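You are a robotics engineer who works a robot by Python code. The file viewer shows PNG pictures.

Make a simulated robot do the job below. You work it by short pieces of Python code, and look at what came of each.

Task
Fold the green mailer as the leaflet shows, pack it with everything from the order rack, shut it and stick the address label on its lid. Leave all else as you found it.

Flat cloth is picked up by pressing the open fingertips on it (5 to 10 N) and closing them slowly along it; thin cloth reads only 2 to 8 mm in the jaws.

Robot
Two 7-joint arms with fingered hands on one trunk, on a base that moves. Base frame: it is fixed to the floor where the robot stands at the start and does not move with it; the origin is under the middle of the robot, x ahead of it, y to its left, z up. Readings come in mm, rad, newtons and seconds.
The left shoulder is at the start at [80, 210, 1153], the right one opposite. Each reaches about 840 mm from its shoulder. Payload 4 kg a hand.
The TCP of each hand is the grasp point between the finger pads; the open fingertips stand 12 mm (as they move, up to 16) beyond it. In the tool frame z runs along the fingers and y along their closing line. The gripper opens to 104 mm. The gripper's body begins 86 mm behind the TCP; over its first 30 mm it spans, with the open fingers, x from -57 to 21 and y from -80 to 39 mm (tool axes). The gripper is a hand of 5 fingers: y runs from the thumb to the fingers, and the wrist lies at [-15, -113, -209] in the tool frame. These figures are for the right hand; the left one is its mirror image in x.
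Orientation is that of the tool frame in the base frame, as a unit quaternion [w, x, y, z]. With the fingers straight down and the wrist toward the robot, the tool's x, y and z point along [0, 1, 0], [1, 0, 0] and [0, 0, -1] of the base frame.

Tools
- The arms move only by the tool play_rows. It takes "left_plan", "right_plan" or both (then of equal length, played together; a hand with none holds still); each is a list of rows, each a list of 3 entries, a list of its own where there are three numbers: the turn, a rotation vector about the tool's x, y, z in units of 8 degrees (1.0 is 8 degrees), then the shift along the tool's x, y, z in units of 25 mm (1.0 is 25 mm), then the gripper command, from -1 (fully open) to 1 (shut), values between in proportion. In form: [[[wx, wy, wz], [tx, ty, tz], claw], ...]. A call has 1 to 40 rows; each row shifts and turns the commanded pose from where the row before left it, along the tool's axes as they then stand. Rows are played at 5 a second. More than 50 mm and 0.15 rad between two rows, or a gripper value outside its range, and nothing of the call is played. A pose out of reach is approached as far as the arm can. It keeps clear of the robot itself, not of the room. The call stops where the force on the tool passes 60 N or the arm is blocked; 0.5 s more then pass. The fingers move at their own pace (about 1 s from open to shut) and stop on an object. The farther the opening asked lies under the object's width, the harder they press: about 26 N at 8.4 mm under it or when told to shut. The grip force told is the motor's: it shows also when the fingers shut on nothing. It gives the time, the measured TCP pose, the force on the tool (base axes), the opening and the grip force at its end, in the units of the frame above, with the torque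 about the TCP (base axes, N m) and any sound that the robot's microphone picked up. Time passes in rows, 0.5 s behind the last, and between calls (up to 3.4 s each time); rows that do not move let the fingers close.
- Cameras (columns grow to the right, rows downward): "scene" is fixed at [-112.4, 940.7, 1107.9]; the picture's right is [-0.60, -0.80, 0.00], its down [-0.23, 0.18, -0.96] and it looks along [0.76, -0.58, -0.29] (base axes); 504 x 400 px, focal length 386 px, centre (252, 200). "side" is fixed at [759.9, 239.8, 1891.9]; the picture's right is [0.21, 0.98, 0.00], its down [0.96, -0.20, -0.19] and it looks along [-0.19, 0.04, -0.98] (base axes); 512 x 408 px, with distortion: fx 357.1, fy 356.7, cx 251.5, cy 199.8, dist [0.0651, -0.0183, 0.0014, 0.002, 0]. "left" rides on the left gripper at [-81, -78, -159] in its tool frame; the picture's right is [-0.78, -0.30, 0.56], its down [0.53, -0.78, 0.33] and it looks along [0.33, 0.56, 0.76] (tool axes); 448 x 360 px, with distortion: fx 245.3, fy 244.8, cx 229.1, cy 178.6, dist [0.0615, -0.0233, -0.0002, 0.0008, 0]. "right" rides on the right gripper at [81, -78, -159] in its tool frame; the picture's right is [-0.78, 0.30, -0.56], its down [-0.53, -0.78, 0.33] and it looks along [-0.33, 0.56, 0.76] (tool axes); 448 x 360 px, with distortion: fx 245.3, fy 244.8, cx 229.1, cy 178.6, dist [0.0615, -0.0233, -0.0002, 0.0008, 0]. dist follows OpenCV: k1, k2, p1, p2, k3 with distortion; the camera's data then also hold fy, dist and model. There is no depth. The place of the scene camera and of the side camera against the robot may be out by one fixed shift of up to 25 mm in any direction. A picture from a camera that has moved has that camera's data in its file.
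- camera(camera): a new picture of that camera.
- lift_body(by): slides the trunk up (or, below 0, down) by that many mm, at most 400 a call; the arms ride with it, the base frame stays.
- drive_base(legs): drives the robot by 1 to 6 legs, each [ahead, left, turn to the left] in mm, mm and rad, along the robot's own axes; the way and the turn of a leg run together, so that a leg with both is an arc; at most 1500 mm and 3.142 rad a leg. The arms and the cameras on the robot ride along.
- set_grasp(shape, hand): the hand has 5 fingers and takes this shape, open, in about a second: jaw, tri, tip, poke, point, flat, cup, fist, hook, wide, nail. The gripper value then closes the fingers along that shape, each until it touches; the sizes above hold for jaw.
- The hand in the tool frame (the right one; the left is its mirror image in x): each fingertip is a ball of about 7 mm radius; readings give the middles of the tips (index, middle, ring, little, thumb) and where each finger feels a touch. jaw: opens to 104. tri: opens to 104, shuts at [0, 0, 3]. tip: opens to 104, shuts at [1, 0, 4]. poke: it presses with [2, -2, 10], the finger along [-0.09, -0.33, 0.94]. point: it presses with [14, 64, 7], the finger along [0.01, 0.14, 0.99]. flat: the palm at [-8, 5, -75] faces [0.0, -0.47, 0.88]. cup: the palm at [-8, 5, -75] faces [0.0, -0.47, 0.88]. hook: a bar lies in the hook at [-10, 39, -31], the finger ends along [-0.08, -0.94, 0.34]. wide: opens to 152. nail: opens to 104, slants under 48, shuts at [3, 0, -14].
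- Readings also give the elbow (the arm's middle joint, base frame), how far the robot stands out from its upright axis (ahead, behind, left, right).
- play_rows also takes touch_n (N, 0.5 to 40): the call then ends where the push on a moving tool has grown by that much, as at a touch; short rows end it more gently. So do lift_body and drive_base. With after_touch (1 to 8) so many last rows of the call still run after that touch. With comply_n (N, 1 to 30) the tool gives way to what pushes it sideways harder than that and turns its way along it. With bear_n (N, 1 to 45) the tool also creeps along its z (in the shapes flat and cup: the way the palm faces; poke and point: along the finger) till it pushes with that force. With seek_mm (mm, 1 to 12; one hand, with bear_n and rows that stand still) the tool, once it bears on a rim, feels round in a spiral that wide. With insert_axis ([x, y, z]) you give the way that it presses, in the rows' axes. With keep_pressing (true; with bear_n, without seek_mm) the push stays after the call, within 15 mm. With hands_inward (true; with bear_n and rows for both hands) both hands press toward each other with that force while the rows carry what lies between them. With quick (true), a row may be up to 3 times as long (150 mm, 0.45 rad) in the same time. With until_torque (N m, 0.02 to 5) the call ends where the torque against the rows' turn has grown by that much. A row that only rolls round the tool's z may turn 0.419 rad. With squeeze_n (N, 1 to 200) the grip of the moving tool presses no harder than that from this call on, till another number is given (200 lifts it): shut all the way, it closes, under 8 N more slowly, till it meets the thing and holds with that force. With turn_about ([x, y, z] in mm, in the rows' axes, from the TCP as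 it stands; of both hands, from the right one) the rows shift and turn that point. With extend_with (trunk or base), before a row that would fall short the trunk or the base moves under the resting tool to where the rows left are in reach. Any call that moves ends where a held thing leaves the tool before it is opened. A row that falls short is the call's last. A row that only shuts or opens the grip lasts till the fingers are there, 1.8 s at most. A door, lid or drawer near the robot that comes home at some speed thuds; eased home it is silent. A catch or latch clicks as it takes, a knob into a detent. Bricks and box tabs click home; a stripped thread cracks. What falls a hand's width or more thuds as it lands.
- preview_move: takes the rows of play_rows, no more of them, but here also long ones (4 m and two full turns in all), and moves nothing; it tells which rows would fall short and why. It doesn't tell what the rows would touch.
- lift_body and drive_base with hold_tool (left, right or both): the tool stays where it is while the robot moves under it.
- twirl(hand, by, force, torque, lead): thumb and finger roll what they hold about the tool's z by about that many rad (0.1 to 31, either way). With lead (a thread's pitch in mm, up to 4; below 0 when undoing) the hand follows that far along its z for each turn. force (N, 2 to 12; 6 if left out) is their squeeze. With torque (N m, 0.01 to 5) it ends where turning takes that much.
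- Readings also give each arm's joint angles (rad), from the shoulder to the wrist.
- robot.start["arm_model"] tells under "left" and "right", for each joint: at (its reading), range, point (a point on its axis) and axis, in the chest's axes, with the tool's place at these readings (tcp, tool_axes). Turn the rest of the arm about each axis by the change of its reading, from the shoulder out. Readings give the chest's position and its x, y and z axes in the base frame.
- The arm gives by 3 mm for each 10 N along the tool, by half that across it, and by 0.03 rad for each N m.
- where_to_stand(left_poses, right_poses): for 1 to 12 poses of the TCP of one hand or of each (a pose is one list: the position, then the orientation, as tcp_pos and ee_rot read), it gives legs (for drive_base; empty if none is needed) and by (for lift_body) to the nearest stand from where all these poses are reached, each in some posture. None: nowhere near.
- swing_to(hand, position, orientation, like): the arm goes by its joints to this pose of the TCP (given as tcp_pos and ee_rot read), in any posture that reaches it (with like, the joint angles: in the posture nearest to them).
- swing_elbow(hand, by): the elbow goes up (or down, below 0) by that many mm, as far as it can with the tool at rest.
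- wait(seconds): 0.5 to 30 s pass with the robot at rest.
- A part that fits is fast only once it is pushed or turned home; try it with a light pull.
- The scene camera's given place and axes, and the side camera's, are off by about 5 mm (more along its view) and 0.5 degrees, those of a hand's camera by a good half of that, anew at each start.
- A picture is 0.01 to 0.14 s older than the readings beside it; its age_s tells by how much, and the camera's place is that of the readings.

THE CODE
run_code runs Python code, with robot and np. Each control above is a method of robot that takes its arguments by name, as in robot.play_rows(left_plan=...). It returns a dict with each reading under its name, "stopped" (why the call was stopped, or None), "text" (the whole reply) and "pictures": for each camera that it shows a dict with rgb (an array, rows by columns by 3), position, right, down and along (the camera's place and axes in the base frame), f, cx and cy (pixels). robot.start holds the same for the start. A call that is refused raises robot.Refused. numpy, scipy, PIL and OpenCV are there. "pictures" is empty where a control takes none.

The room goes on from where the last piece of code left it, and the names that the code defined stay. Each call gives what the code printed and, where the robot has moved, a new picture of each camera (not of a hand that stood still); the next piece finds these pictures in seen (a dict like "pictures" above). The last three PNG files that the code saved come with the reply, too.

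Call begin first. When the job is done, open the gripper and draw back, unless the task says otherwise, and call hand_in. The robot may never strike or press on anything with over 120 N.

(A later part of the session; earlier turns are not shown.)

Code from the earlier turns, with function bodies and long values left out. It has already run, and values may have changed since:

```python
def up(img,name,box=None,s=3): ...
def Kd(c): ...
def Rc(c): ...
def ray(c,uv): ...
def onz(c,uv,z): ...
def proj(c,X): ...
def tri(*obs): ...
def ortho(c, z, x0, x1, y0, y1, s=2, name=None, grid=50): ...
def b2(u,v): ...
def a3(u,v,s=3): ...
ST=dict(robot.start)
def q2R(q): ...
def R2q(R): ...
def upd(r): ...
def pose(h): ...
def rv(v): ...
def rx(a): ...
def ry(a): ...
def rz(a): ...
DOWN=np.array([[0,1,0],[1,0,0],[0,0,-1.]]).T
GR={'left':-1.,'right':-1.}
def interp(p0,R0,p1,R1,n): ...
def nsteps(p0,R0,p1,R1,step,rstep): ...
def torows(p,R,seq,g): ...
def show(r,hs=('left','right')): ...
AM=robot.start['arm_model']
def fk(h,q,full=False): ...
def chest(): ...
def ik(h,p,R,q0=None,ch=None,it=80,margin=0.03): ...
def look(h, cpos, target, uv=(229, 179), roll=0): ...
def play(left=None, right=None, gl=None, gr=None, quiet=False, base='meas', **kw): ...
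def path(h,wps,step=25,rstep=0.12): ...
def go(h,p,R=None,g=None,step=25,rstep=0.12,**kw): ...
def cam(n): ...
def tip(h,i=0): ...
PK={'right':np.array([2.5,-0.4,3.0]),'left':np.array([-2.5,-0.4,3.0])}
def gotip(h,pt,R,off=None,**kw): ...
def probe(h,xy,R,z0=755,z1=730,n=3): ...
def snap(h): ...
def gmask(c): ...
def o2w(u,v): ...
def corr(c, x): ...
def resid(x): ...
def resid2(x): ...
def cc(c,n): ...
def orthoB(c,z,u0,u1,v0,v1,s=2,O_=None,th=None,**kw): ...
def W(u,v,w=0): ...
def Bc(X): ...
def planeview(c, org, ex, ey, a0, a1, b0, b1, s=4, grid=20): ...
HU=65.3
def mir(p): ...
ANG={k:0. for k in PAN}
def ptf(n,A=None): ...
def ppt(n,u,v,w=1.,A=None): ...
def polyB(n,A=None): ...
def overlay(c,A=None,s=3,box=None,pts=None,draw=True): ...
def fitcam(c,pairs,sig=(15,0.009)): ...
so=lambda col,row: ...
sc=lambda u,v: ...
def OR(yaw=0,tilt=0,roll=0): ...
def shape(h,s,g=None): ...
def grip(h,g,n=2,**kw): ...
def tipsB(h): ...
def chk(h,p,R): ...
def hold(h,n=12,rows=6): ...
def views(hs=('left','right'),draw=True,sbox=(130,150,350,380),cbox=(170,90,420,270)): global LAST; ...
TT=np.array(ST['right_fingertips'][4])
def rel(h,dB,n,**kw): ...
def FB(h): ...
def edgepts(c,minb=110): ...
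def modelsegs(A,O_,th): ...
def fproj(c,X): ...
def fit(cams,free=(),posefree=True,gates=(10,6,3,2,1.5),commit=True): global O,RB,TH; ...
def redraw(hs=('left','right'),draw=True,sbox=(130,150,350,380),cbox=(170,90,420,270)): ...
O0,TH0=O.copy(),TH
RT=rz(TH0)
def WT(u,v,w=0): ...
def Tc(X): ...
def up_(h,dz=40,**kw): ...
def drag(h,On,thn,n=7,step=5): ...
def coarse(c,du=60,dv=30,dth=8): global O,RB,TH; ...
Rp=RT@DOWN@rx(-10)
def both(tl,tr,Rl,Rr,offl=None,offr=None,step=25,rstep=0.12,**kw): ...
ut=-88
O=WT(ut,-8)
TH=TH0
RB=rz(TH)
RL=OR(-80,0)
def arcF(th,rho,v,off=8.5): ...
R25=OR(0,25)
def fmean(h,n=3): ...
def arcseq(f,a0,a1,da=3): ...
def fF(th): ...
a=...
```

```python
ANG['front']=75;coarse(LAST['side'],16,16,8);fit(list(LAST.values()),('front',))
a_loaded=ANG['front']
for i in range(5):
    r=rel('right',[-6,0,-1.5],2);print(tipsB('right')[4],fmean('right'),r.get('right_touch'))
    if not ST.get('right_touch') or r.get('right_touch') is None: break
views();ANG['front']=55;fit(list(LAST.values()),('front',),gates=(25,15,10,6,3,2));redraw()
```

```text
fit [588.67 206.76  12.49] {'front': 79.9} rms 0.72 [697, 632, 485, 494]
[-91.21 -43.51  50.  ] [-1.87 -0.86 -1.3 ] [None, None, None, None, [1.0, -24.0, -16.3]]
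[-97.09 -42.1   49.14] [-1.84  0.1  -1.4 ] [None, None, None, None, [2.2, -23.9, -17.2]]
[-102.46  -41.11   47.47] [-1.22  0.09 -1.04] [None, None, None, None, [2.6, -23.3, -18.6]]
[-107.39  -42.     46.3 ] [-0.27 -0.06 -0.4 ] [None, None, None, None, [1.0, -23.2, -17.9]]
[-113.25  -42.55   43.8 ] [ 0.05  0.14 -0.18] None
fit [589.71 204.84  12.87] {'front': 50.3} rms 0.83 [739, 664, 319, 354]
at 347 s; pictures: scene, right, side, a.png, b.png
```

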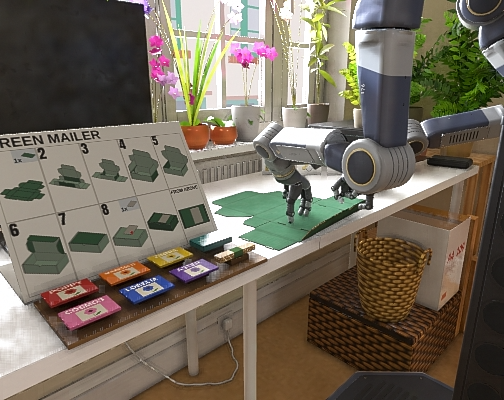

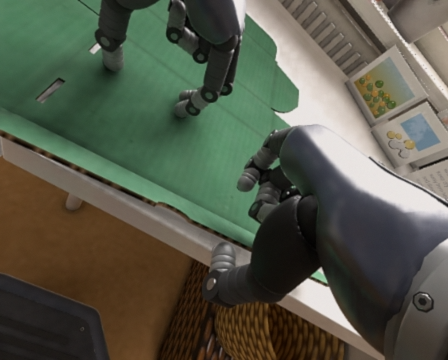

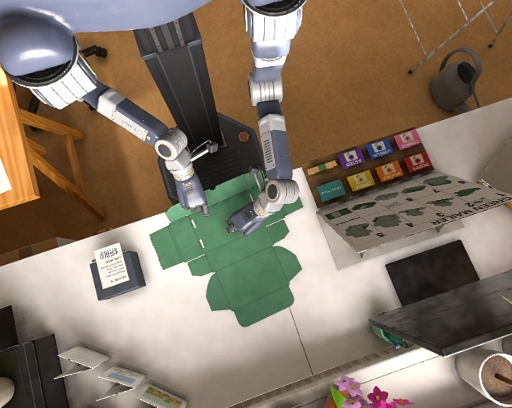

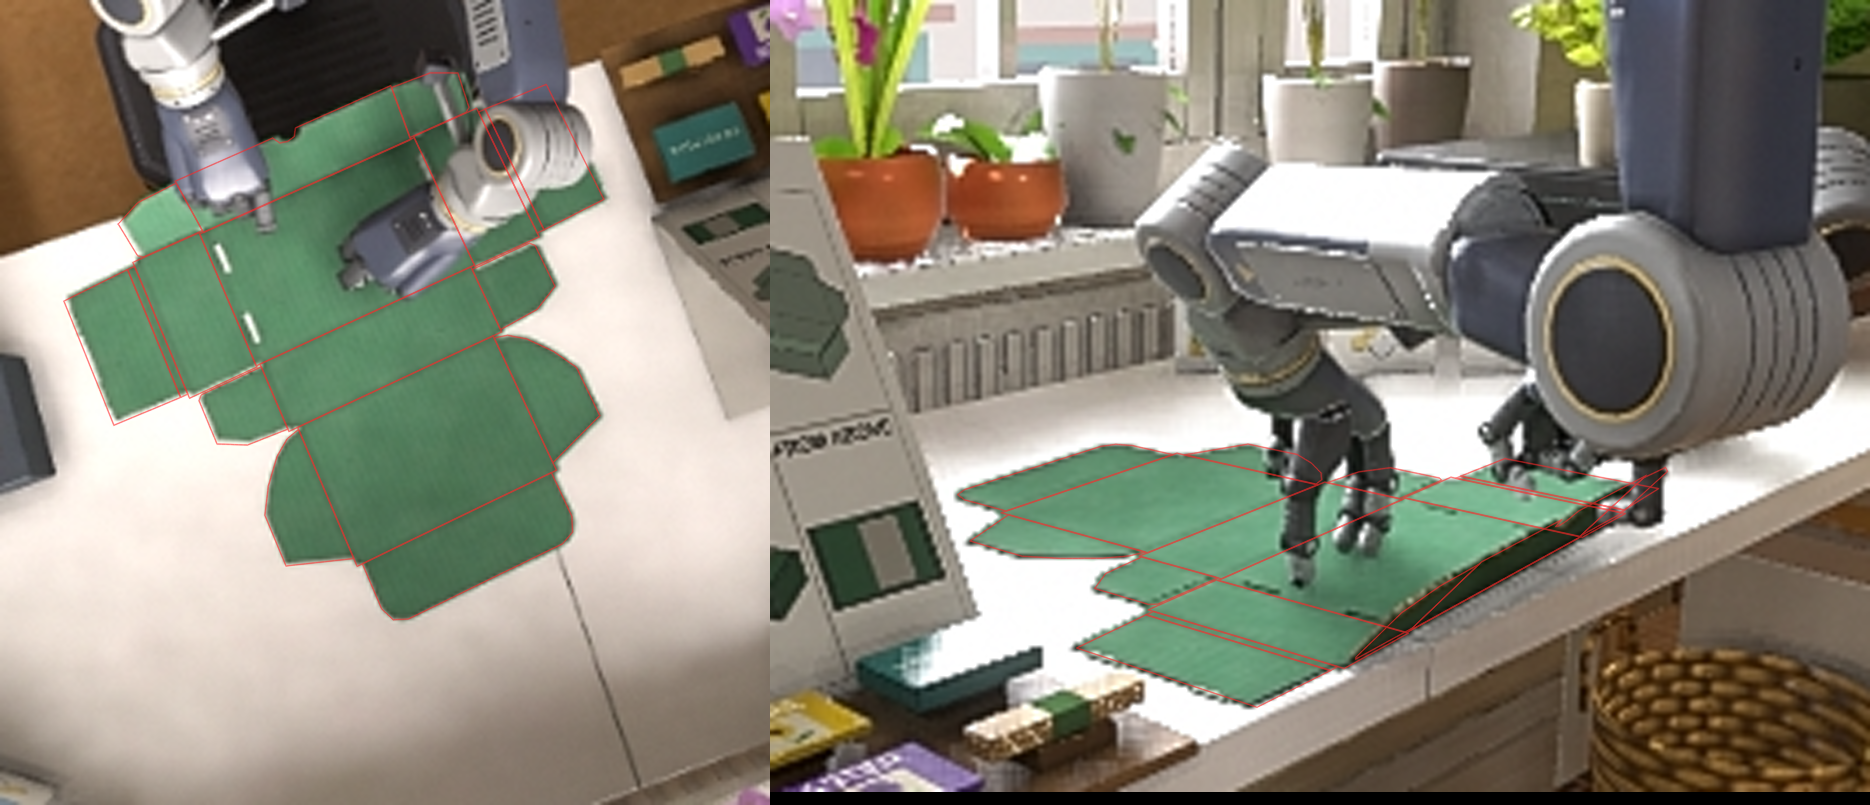

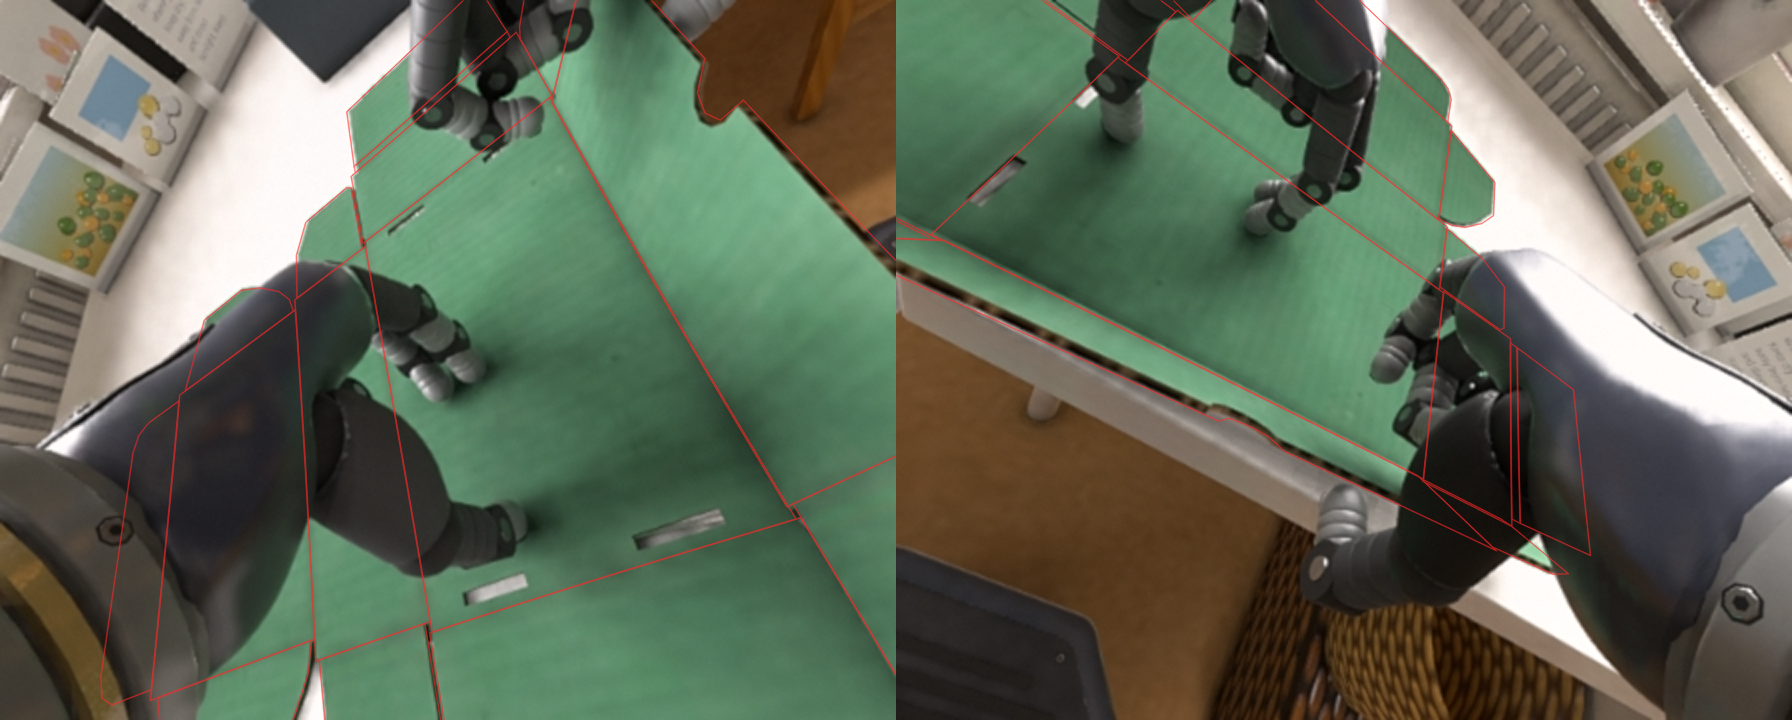

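```python
hold('left',22)
def fF(th,v=-28):
    R=OR(0,5);return (arcF(th,50,v)-R@TT,R)
go('right',*fF(44),quiet=True,step=8)
a=44
for b in(80,100,115,126):
    r=play(right=arcseq(fF,a,b),quiet=True);a=b
    print(b,r['stopped'],tipsB('right')[4],fmean('right'),r.get('right_touch'),FB('left'),r.get('left_touch'))
ANG['front']=122
views();fit(list(LAST.values()),('front',));redraw()
```

```text
t=348.2 stop=None
 left p=[598.2, 259.7, 749.2] F=[-1.4, -0.5, 20.5] T=[0.22, 0.05, -0.1] w=52.2 ff=0.0
  left_mean force: [-0.48, -0.51, 21.11]
  left_still pressing with: 22
  left_touch: [[-12.8, 34.0, 11.8], [10.3, 31.2, 11.4], None, None, [-3.7, -38.7, 12.4]]
  right_mean force: [0.04, 0.07, 0.05]
  left joints allow a turn about the tool's z of: [2.443, -3.84]
[[15.27 17.67 10.28]
 [32.71 20.26 10.41]
 [44.2  61.04 69.89]
 [55.81 63.1  76.68]
 [17.25 86.53 11.66]]
80 None [-83.1  -28.88  46.15] [-3.33 -0.26 -3.37] [None, None, None, None, [0.8, -24.3, -15.9]] [-0.16  0.65 20.4 ] [[-13.0, 34.8, 12.7], [9.0, 31.8, 12.2], None, None, [-4.7, -38.2, 12.1]]
100 None [-64.8  -28.3   52.49] [-4.53 -0.63 -0.65] [None, None, None, None, [-2.4, -24.9, -7.9]] [ 0.23 -0.36 22.9 ] [[-12.6, 35.1, 12.3], [10.1, 32.7, 11.6], None, None, [-3.8, -37.8, 12.5]]
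115 None [-53.16 -29.33  51.13] [-4.74 -0.24  0.18] [None, None, None, None, [-2.2, -25.3, -7.0]] [-1.21  0.07 22.3 ] [[-13.5, 35.1, 12.6], None, None, None, [-3.6, -38.2, 11.9]]
126 None [-43.32 -26.66  46.23] [-5.27 -0.62  1.67] [None, None, None, None, [-1.7, -25.2, -7.1]] [ 0.58  0.28 23.  ] [[-13.3, 34.6, 12.0], [10.9, 32.5, 11.9], None, None, [-3.9, -38.5, 11.6]]
fit [589.25 207.39  13.18] {'front': 130.9} rms 0.64 [769, 653, 543, 576]
at 360 s; pictures: scene, right, side, a.png, b.png
```

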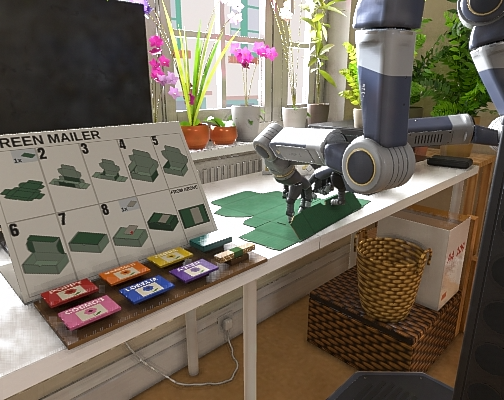

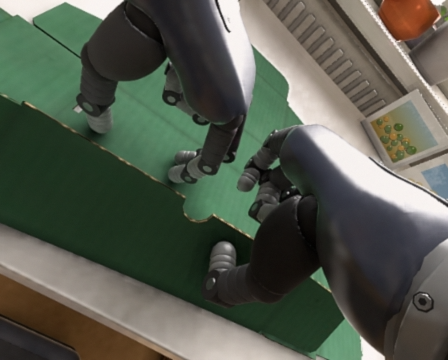

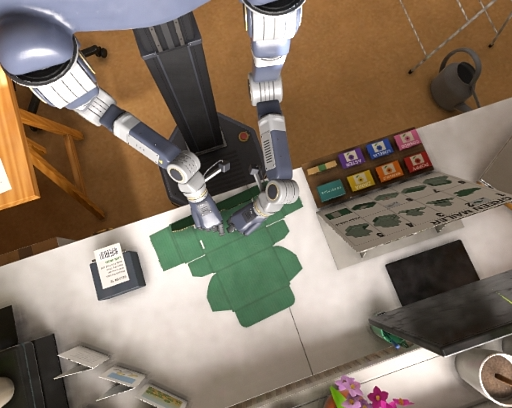

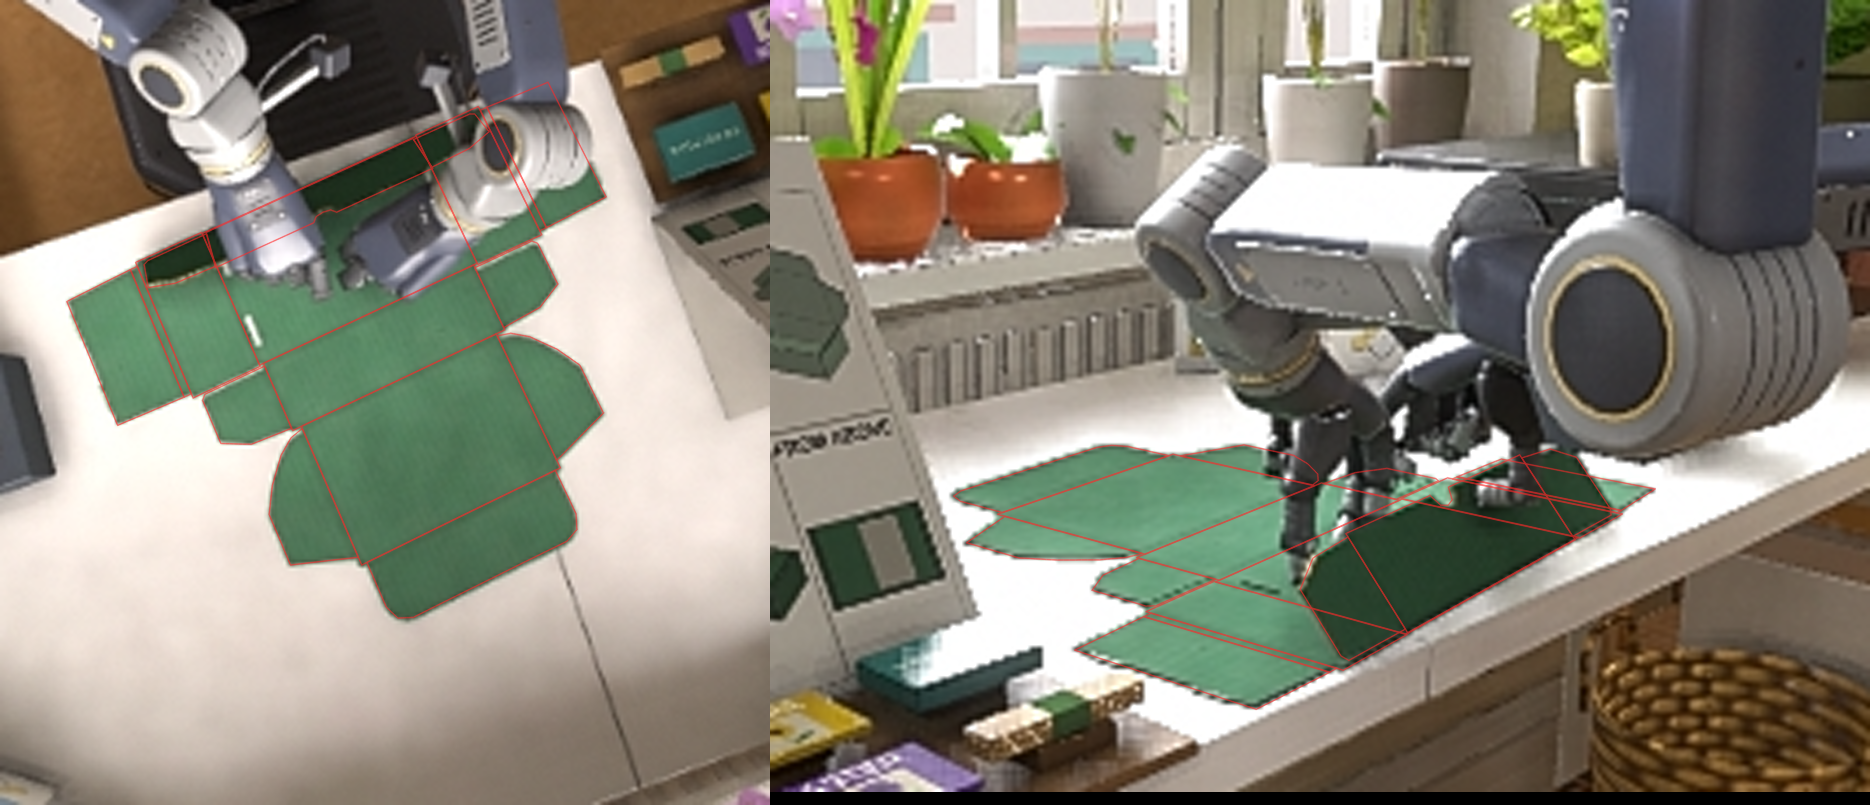

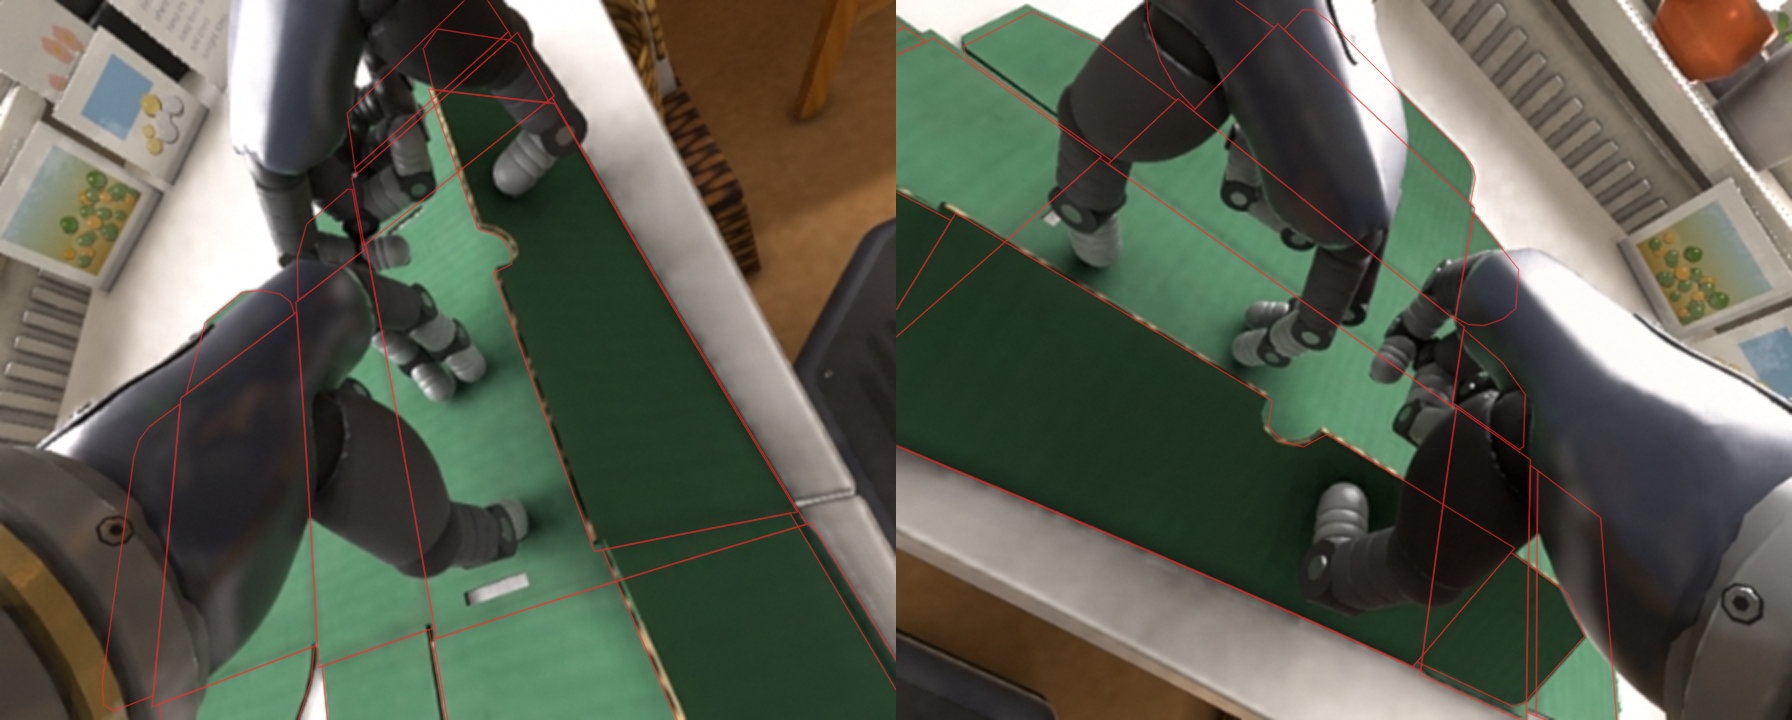

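```python
r=play(right=arcseq(fF,126,70,5),quiet=True);print(r.get('right_touch'))
go('right',W(-110,-80,110),OR(0,5),quiet=True)
views();ANG['front']=95;fit(list(LAST.values()),('front',),gates=(25,15,10,6,3,2))
upd(robot.wait(seconds=20))
views();fit(list(LAST.values()),('front',));redraw()
```

```text
None
fit [586.44 204.76  13.61] {'front': 89.0} rms 1.00 [730, 620, 1039, 891]
fit [586.48 205.4   13.54] {'front': 88.7} rms 0.74 [618, 551, 873, 774]
at 385 s; pictures: scene, right, side, a.png, b.png
```

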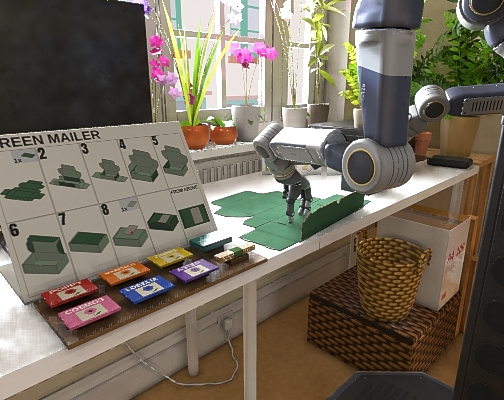

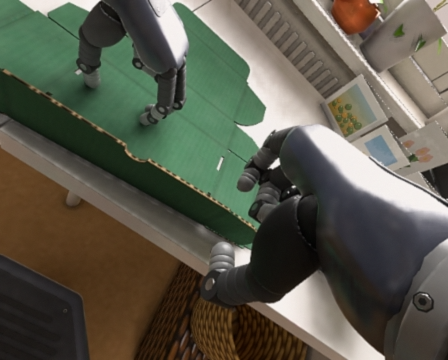

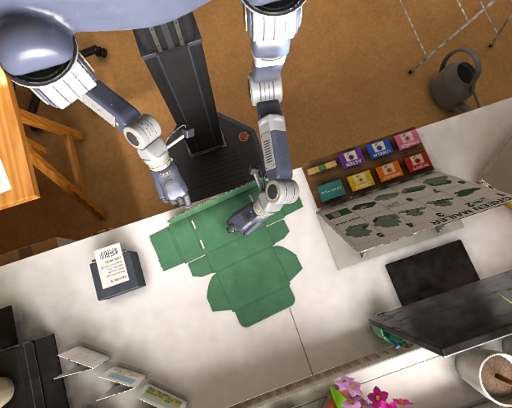

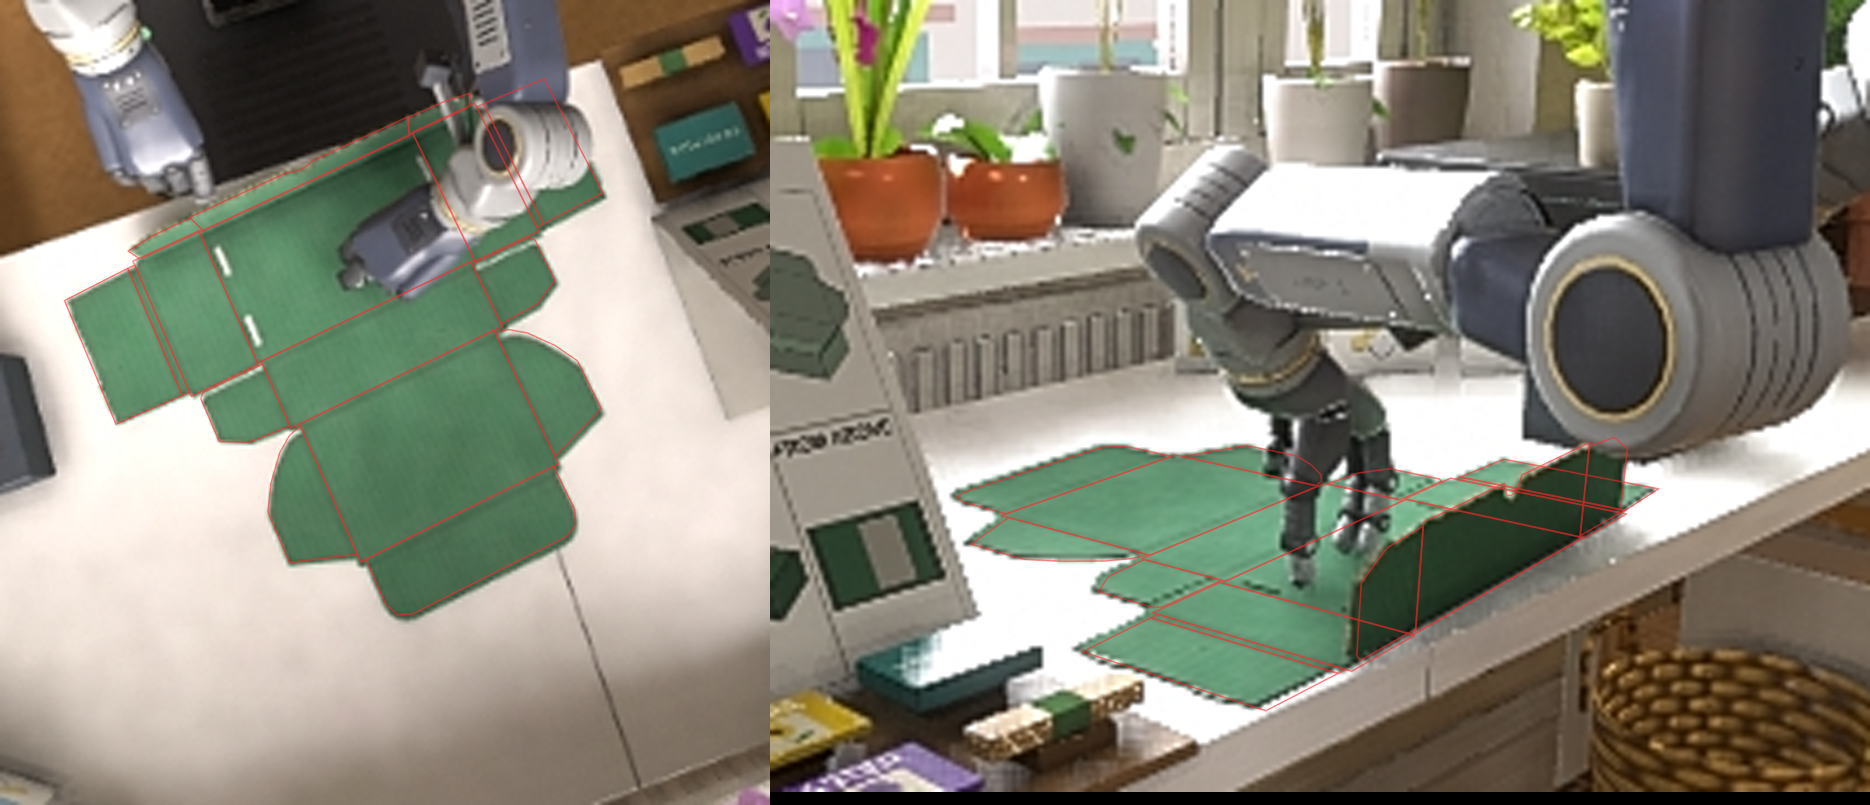

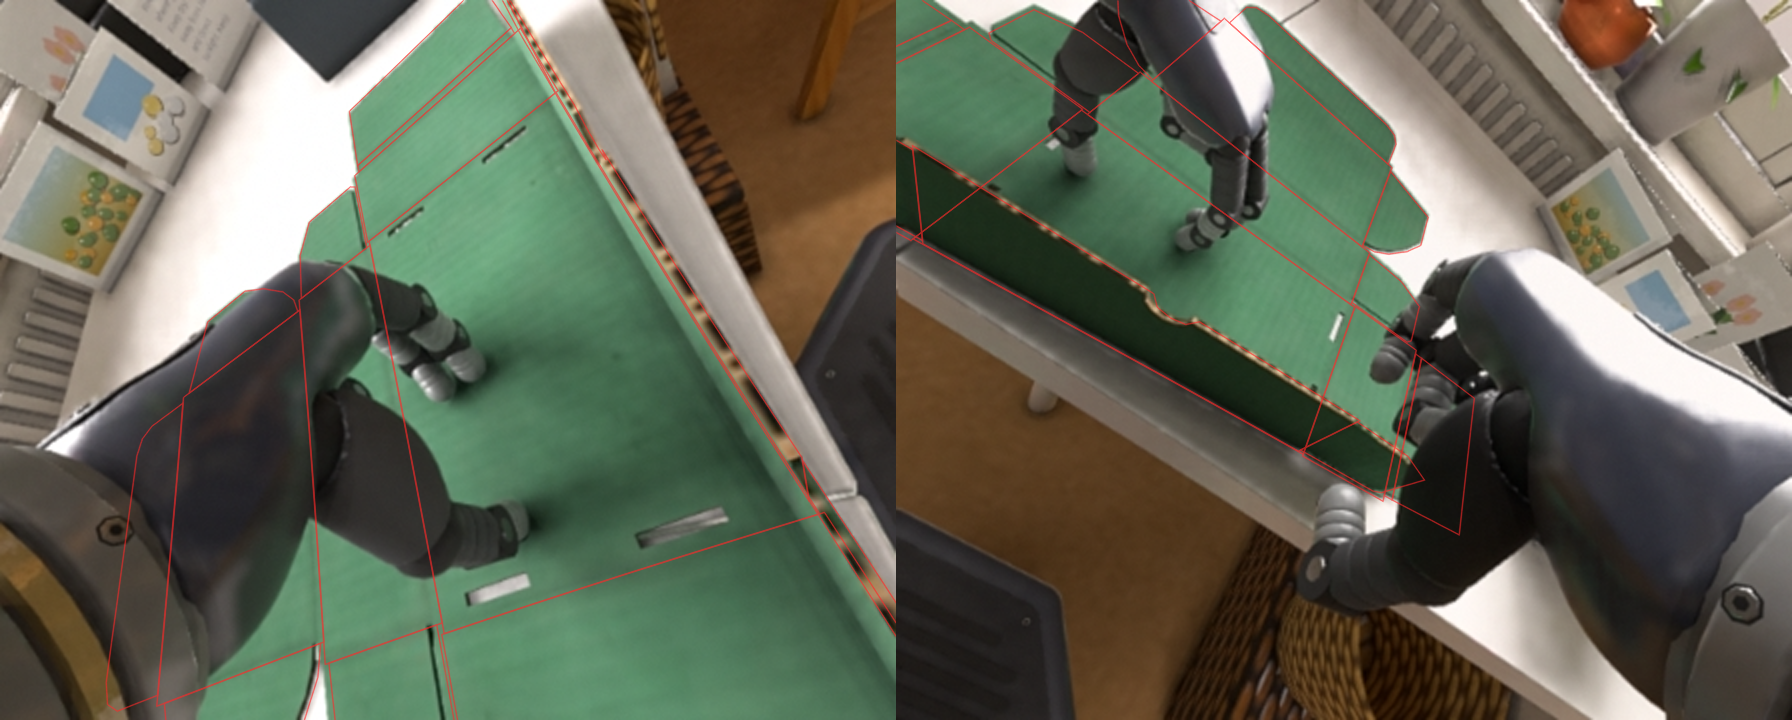

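```python
O=np.array([589.0,207.0,734.4]);TH=13.2;RB=rz(TH);ANG['front']=87
up_('left',110)
shape('right','poke',1);shape('left','poke',1)
Rp=RT@DOWN@rx(-10)
both(W(78,184,120),W(78,-184,120),Rp,Rp,quiet=True)
for h,s in(('left',1),('right',-1)):
    gotip(h,W(78,s*184,18),Rp,quiet=True);gotip(h,W(78,s*184,0),Rp,step=2,touch_n=2,quiet=True);print(tipsB(h)[0],Tc(tip(h)),ST[h+'_force'])
ut=-141
r=both(WT(ut+62.5+5+2,-12+184,7),WT(ut+62.5+5,-12-184,7),Rp,Rp,step=4,bear_n=2)
print(Tc(tip('left')),Tc(tip('right')))
both(tip('left')+RT@[8,0,70],tip('right')+RT@[8,0,70],Rp,Rp,quiet=True)
O=WT(ut,-12);TH=TH0;RB=rz(TH)
SB=(120,130,340,360);CB=(190,90,440,270)
views(draw=False);coarse(LAST['side'],24,12,5);fit(list(LAST.values()),('front',));redraw(sbox=SB,cbox=CB);print(Tc(O))
```

```text
[ 78.43 182.99   7.95] [-23.39 181.47   7.95] [-0.6, 0.0, 1.0]
[  79.67 -183.48    8.17] [  17.42 -182.73    8.17] [0.2, 0.7, 0.2]
t=406.9 stop=None
 left p=[576.4, 390.1, 745.5] F=[1.0, 0.2, 3.1] T=[0.0, -0.02, 0.02] w=0.0 ff=0.1
 right p=[619.0, 20.4, 743.8] F=[0.2, -0.2, 1.7] T=[0.06, -0.04, -0.03] w=0.1 ff=0.0
  left_touch: [[-4.1, 4.8, 11.5], None, None, None, None]
  right_touch: [[4.0, 1.6, 10.4], None, None, None, None]
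  left joints allow a turn about the tool's z of: [1.92, -0.349]
  right joints allow a turn about the tool's z of: [1.571, -0.873]
  err left [-0.14 -0.17  1.08] [ 0.15  0.01 -0.31]
  err right [-1.01  0.59 -0.62] [ 0.24 -0.23 -0.31]
[-69.15 172.34   7.6 ] [ -74.06 -195.38    6.14]
fit [536.15 198.95   6.42] {'front': 82.9} rms 0.65 [514, 673, 450, 714]
[-135.03  -10.48    0.  ]
at 408 s; pictures: scene, right, left, side, a.png, b.png
```

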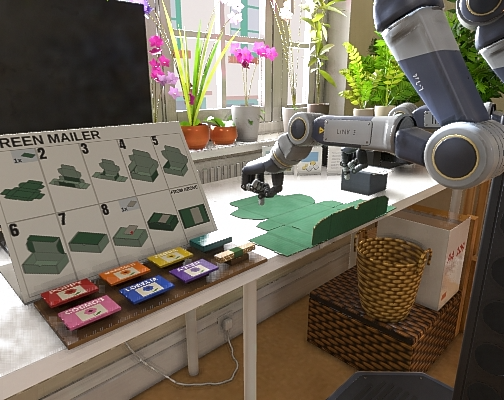

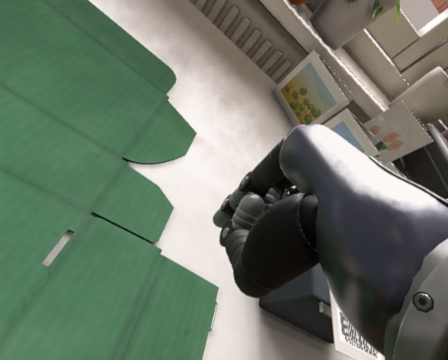

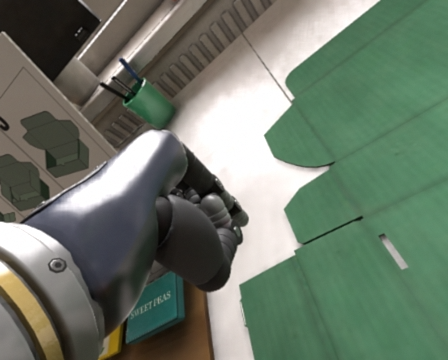

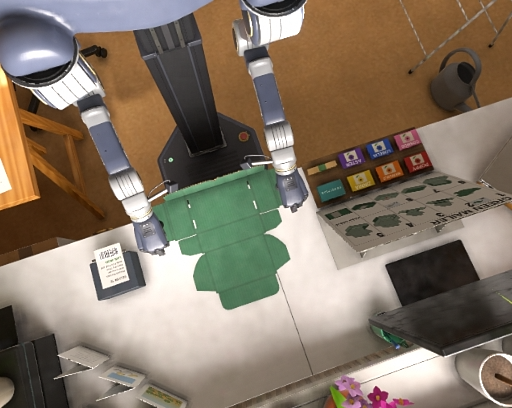

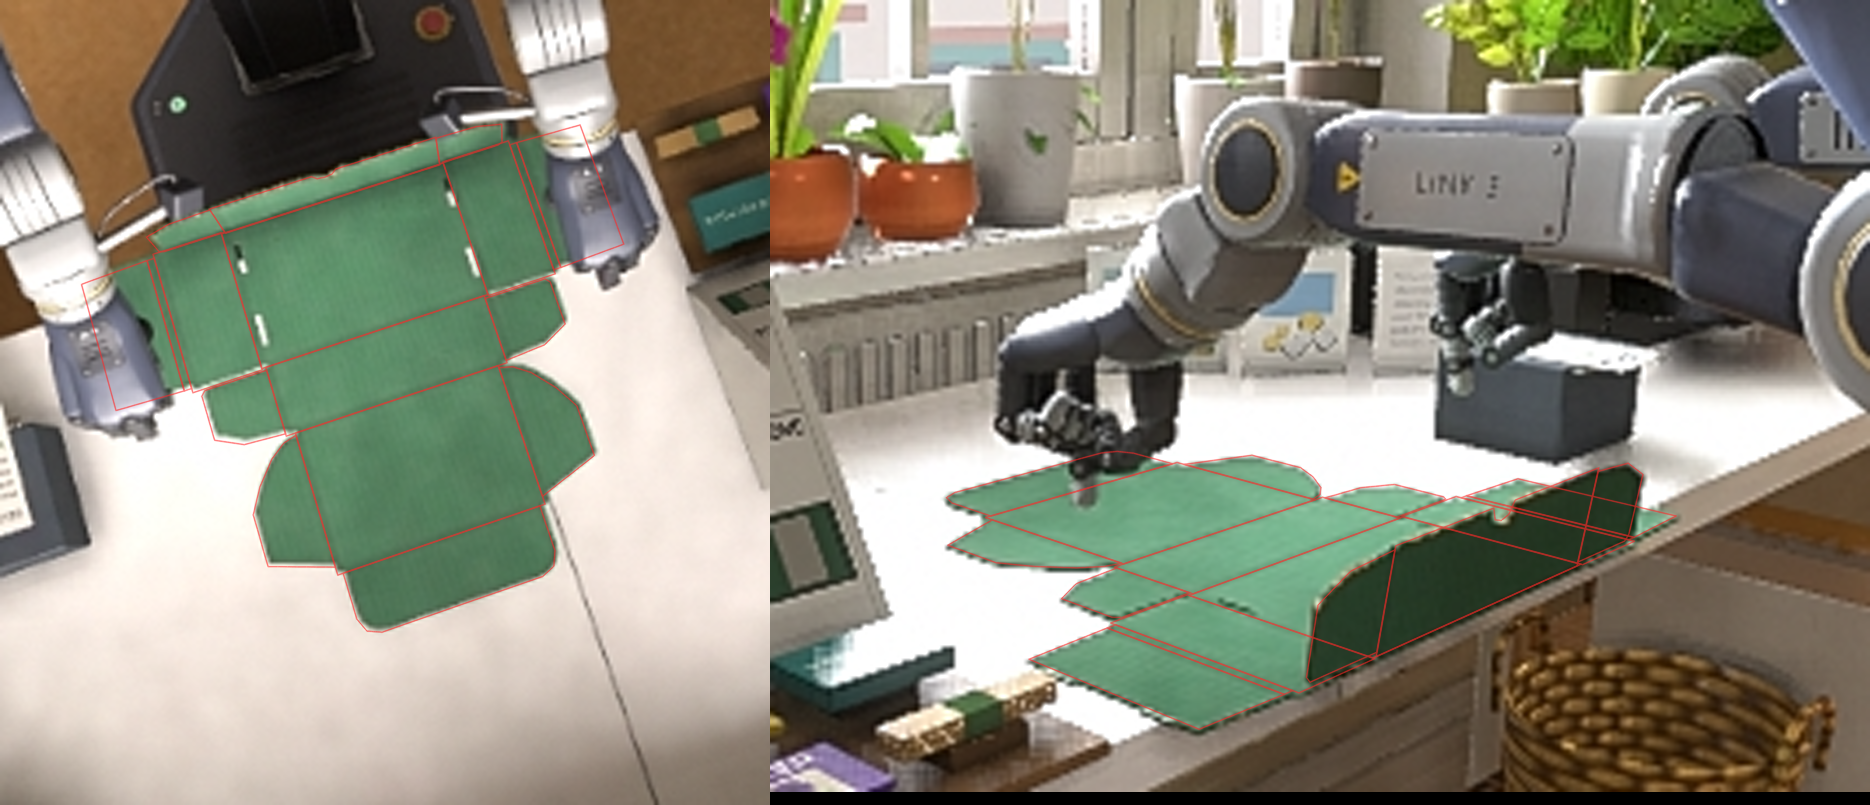

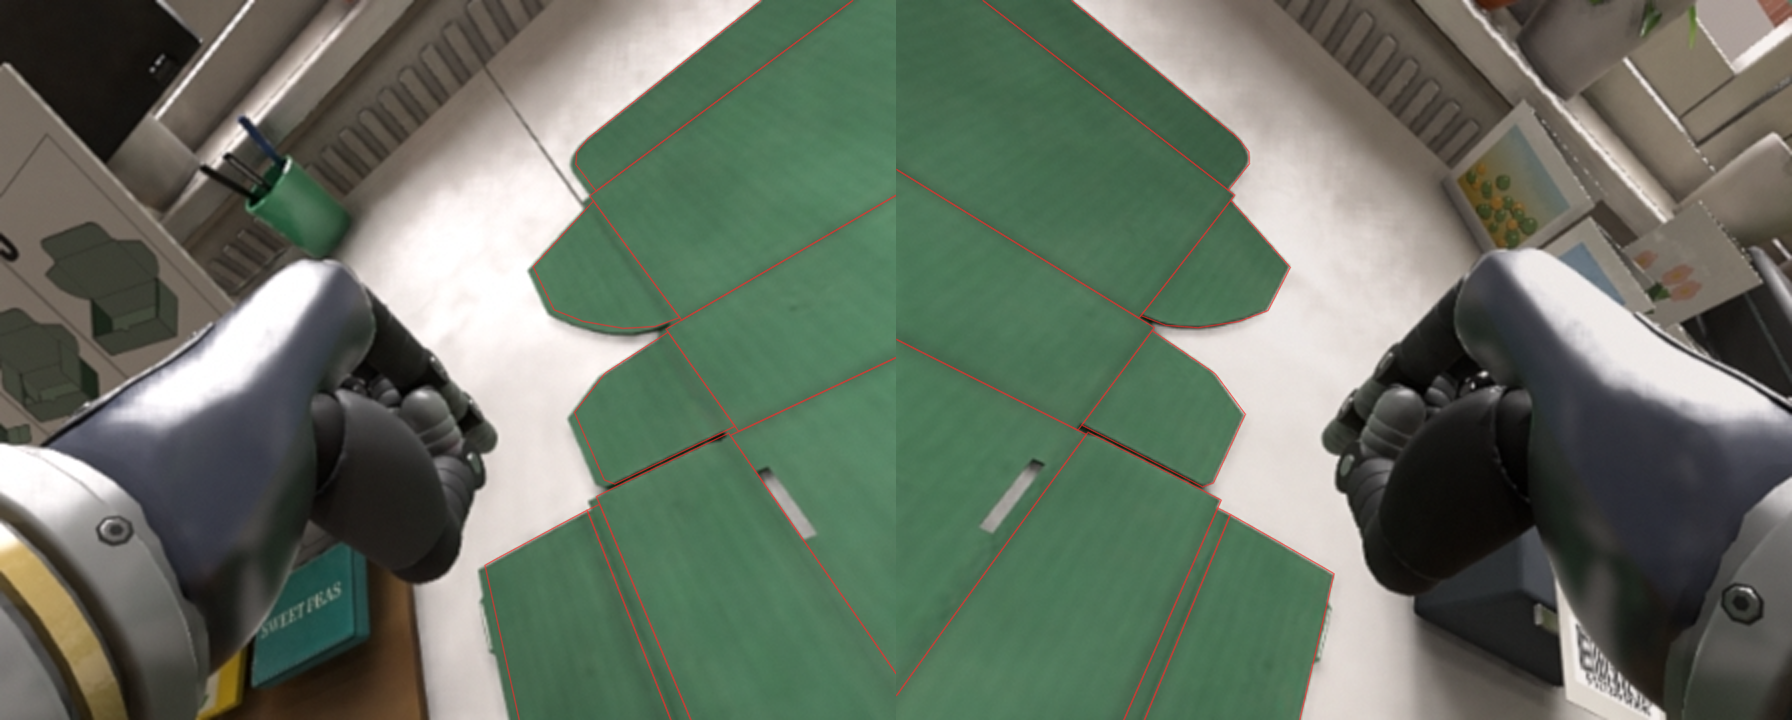

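```python
def bestik(h,p,R,ch=None):
    q,e1,e2=ik(h,p,R,ch=ch);rg=np.array(AM[h]['range']);return q,e1,e2
shape('right','hook');print(ST['right_fingertips'])
HK=np.array(ST['right_fingertips'][1])
def fB(psi,v=-30,yaw=0,tilt=0,rho=None):
    t=np.radians(psi);rho=np.interp(psi,[10,45],[238,232]) if rho is None else rho;off=8.5;R=OR(yaw,tilt)
    return (W(HU+rho*np.cos(t)+off*np.sin(t),v,1+rho*np.sin(t)-off*np.cos(t))-R@HK,R)
for psi in(3,30,65,90): chk('right',*fB(psi))
chk('right',W(335,-30,12)-OR()@HK,OR())
Rq=OR(-25,19);chk('left',W(-53,195,10)-Rq@PK['left'],Rq)
gotip('left',W(-53,195,110),Rq,quiet=True)
gotip('left',W(-53,195,20),Rq,quiet=True,step=10)
gotip('right',W(336,-30,70),OR(),off=HK,quiet=True)
r=gotip('right',W(336,-30,14),OR(),off=HK,step=6,touch_n=3);print(tipsB('right'))
r=gotip('left',W(-53,195,8),Rq,step=1);print(tipsB('left')[0])
views(sbox=SB,cbox=CB)
```

```text
[[7.9, 35.2, -13.5], [-10.3, 40.2, -9.2], [-29.2, 34.6, -14.5], [-46.5, 25.8, -28.1], [49.6, 50.5, -41.3]]
right ik [-0.39  0.47 -0.03  0.9  -0.34 -0.79  0.59] err 0.1 0.0 margin 0.86
right ik [-0.39  0.39 -0.06  1.36 -0.27 -1.17  0.49] err 0.2 0.0 margin 0.84
right ik [-0.41  0.26 -0.2   1.89 -0.31 -1.6   0.53] err 0.0 0.0 margin 0.41
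right ik [-0.39  0.11 -0.46  2.18 -0.44 -1.81  0.65] err 0.1 0.0 margin 0.20
right ik [-0.38  0.58  0.02  0.76 -0.34 -0.76  0.55] err 0.0 0.0 margin 0.72
left ik [-0.82 -0.93  0.25  1.74  0.54  0.14 -0.25] err 0.0 0.0 margin 0.22
t=419.6 stop=None
 right p=[832.2, 214.6, 740.8] F=[-0.5, 0.2, 0.1] T=[0.02, -0.02, -0.02] w=39.7 ff=0.1
  right joints allow a turn about the tool's z of: [0.873, -1.222]
  err right [-0.1   2.15  1.6 ] [ 0.01 -0.16 -0.26]
[[328.13  -9.5   22.39]
 [333.27 -27.12  16.21]
 [327.86 -46.89  22.1 ]
 [316.84 -64.24  36.57]
 [344.44  31.04  47.63]]
t=422.9 stop=None
 left p=[463.3, 390.1, 746.4] F=[0.2, 0.8, 3.7] T=[-0.04, -0.01, 0.01] w=0.0 ff=0.1
  left_touch: [[-4.4, 1.4, 10.2], None, None, None, None]
  left joints allow a turn about the tool's z of: [0.873, -0.698]
  err left [1.39 0.74 1.03] [ 0.21 -0.42 -0.34]
[-52.73 195.39   8.24]
at 423 s; pictures: scene, right, left, side, a.png, b.png
```

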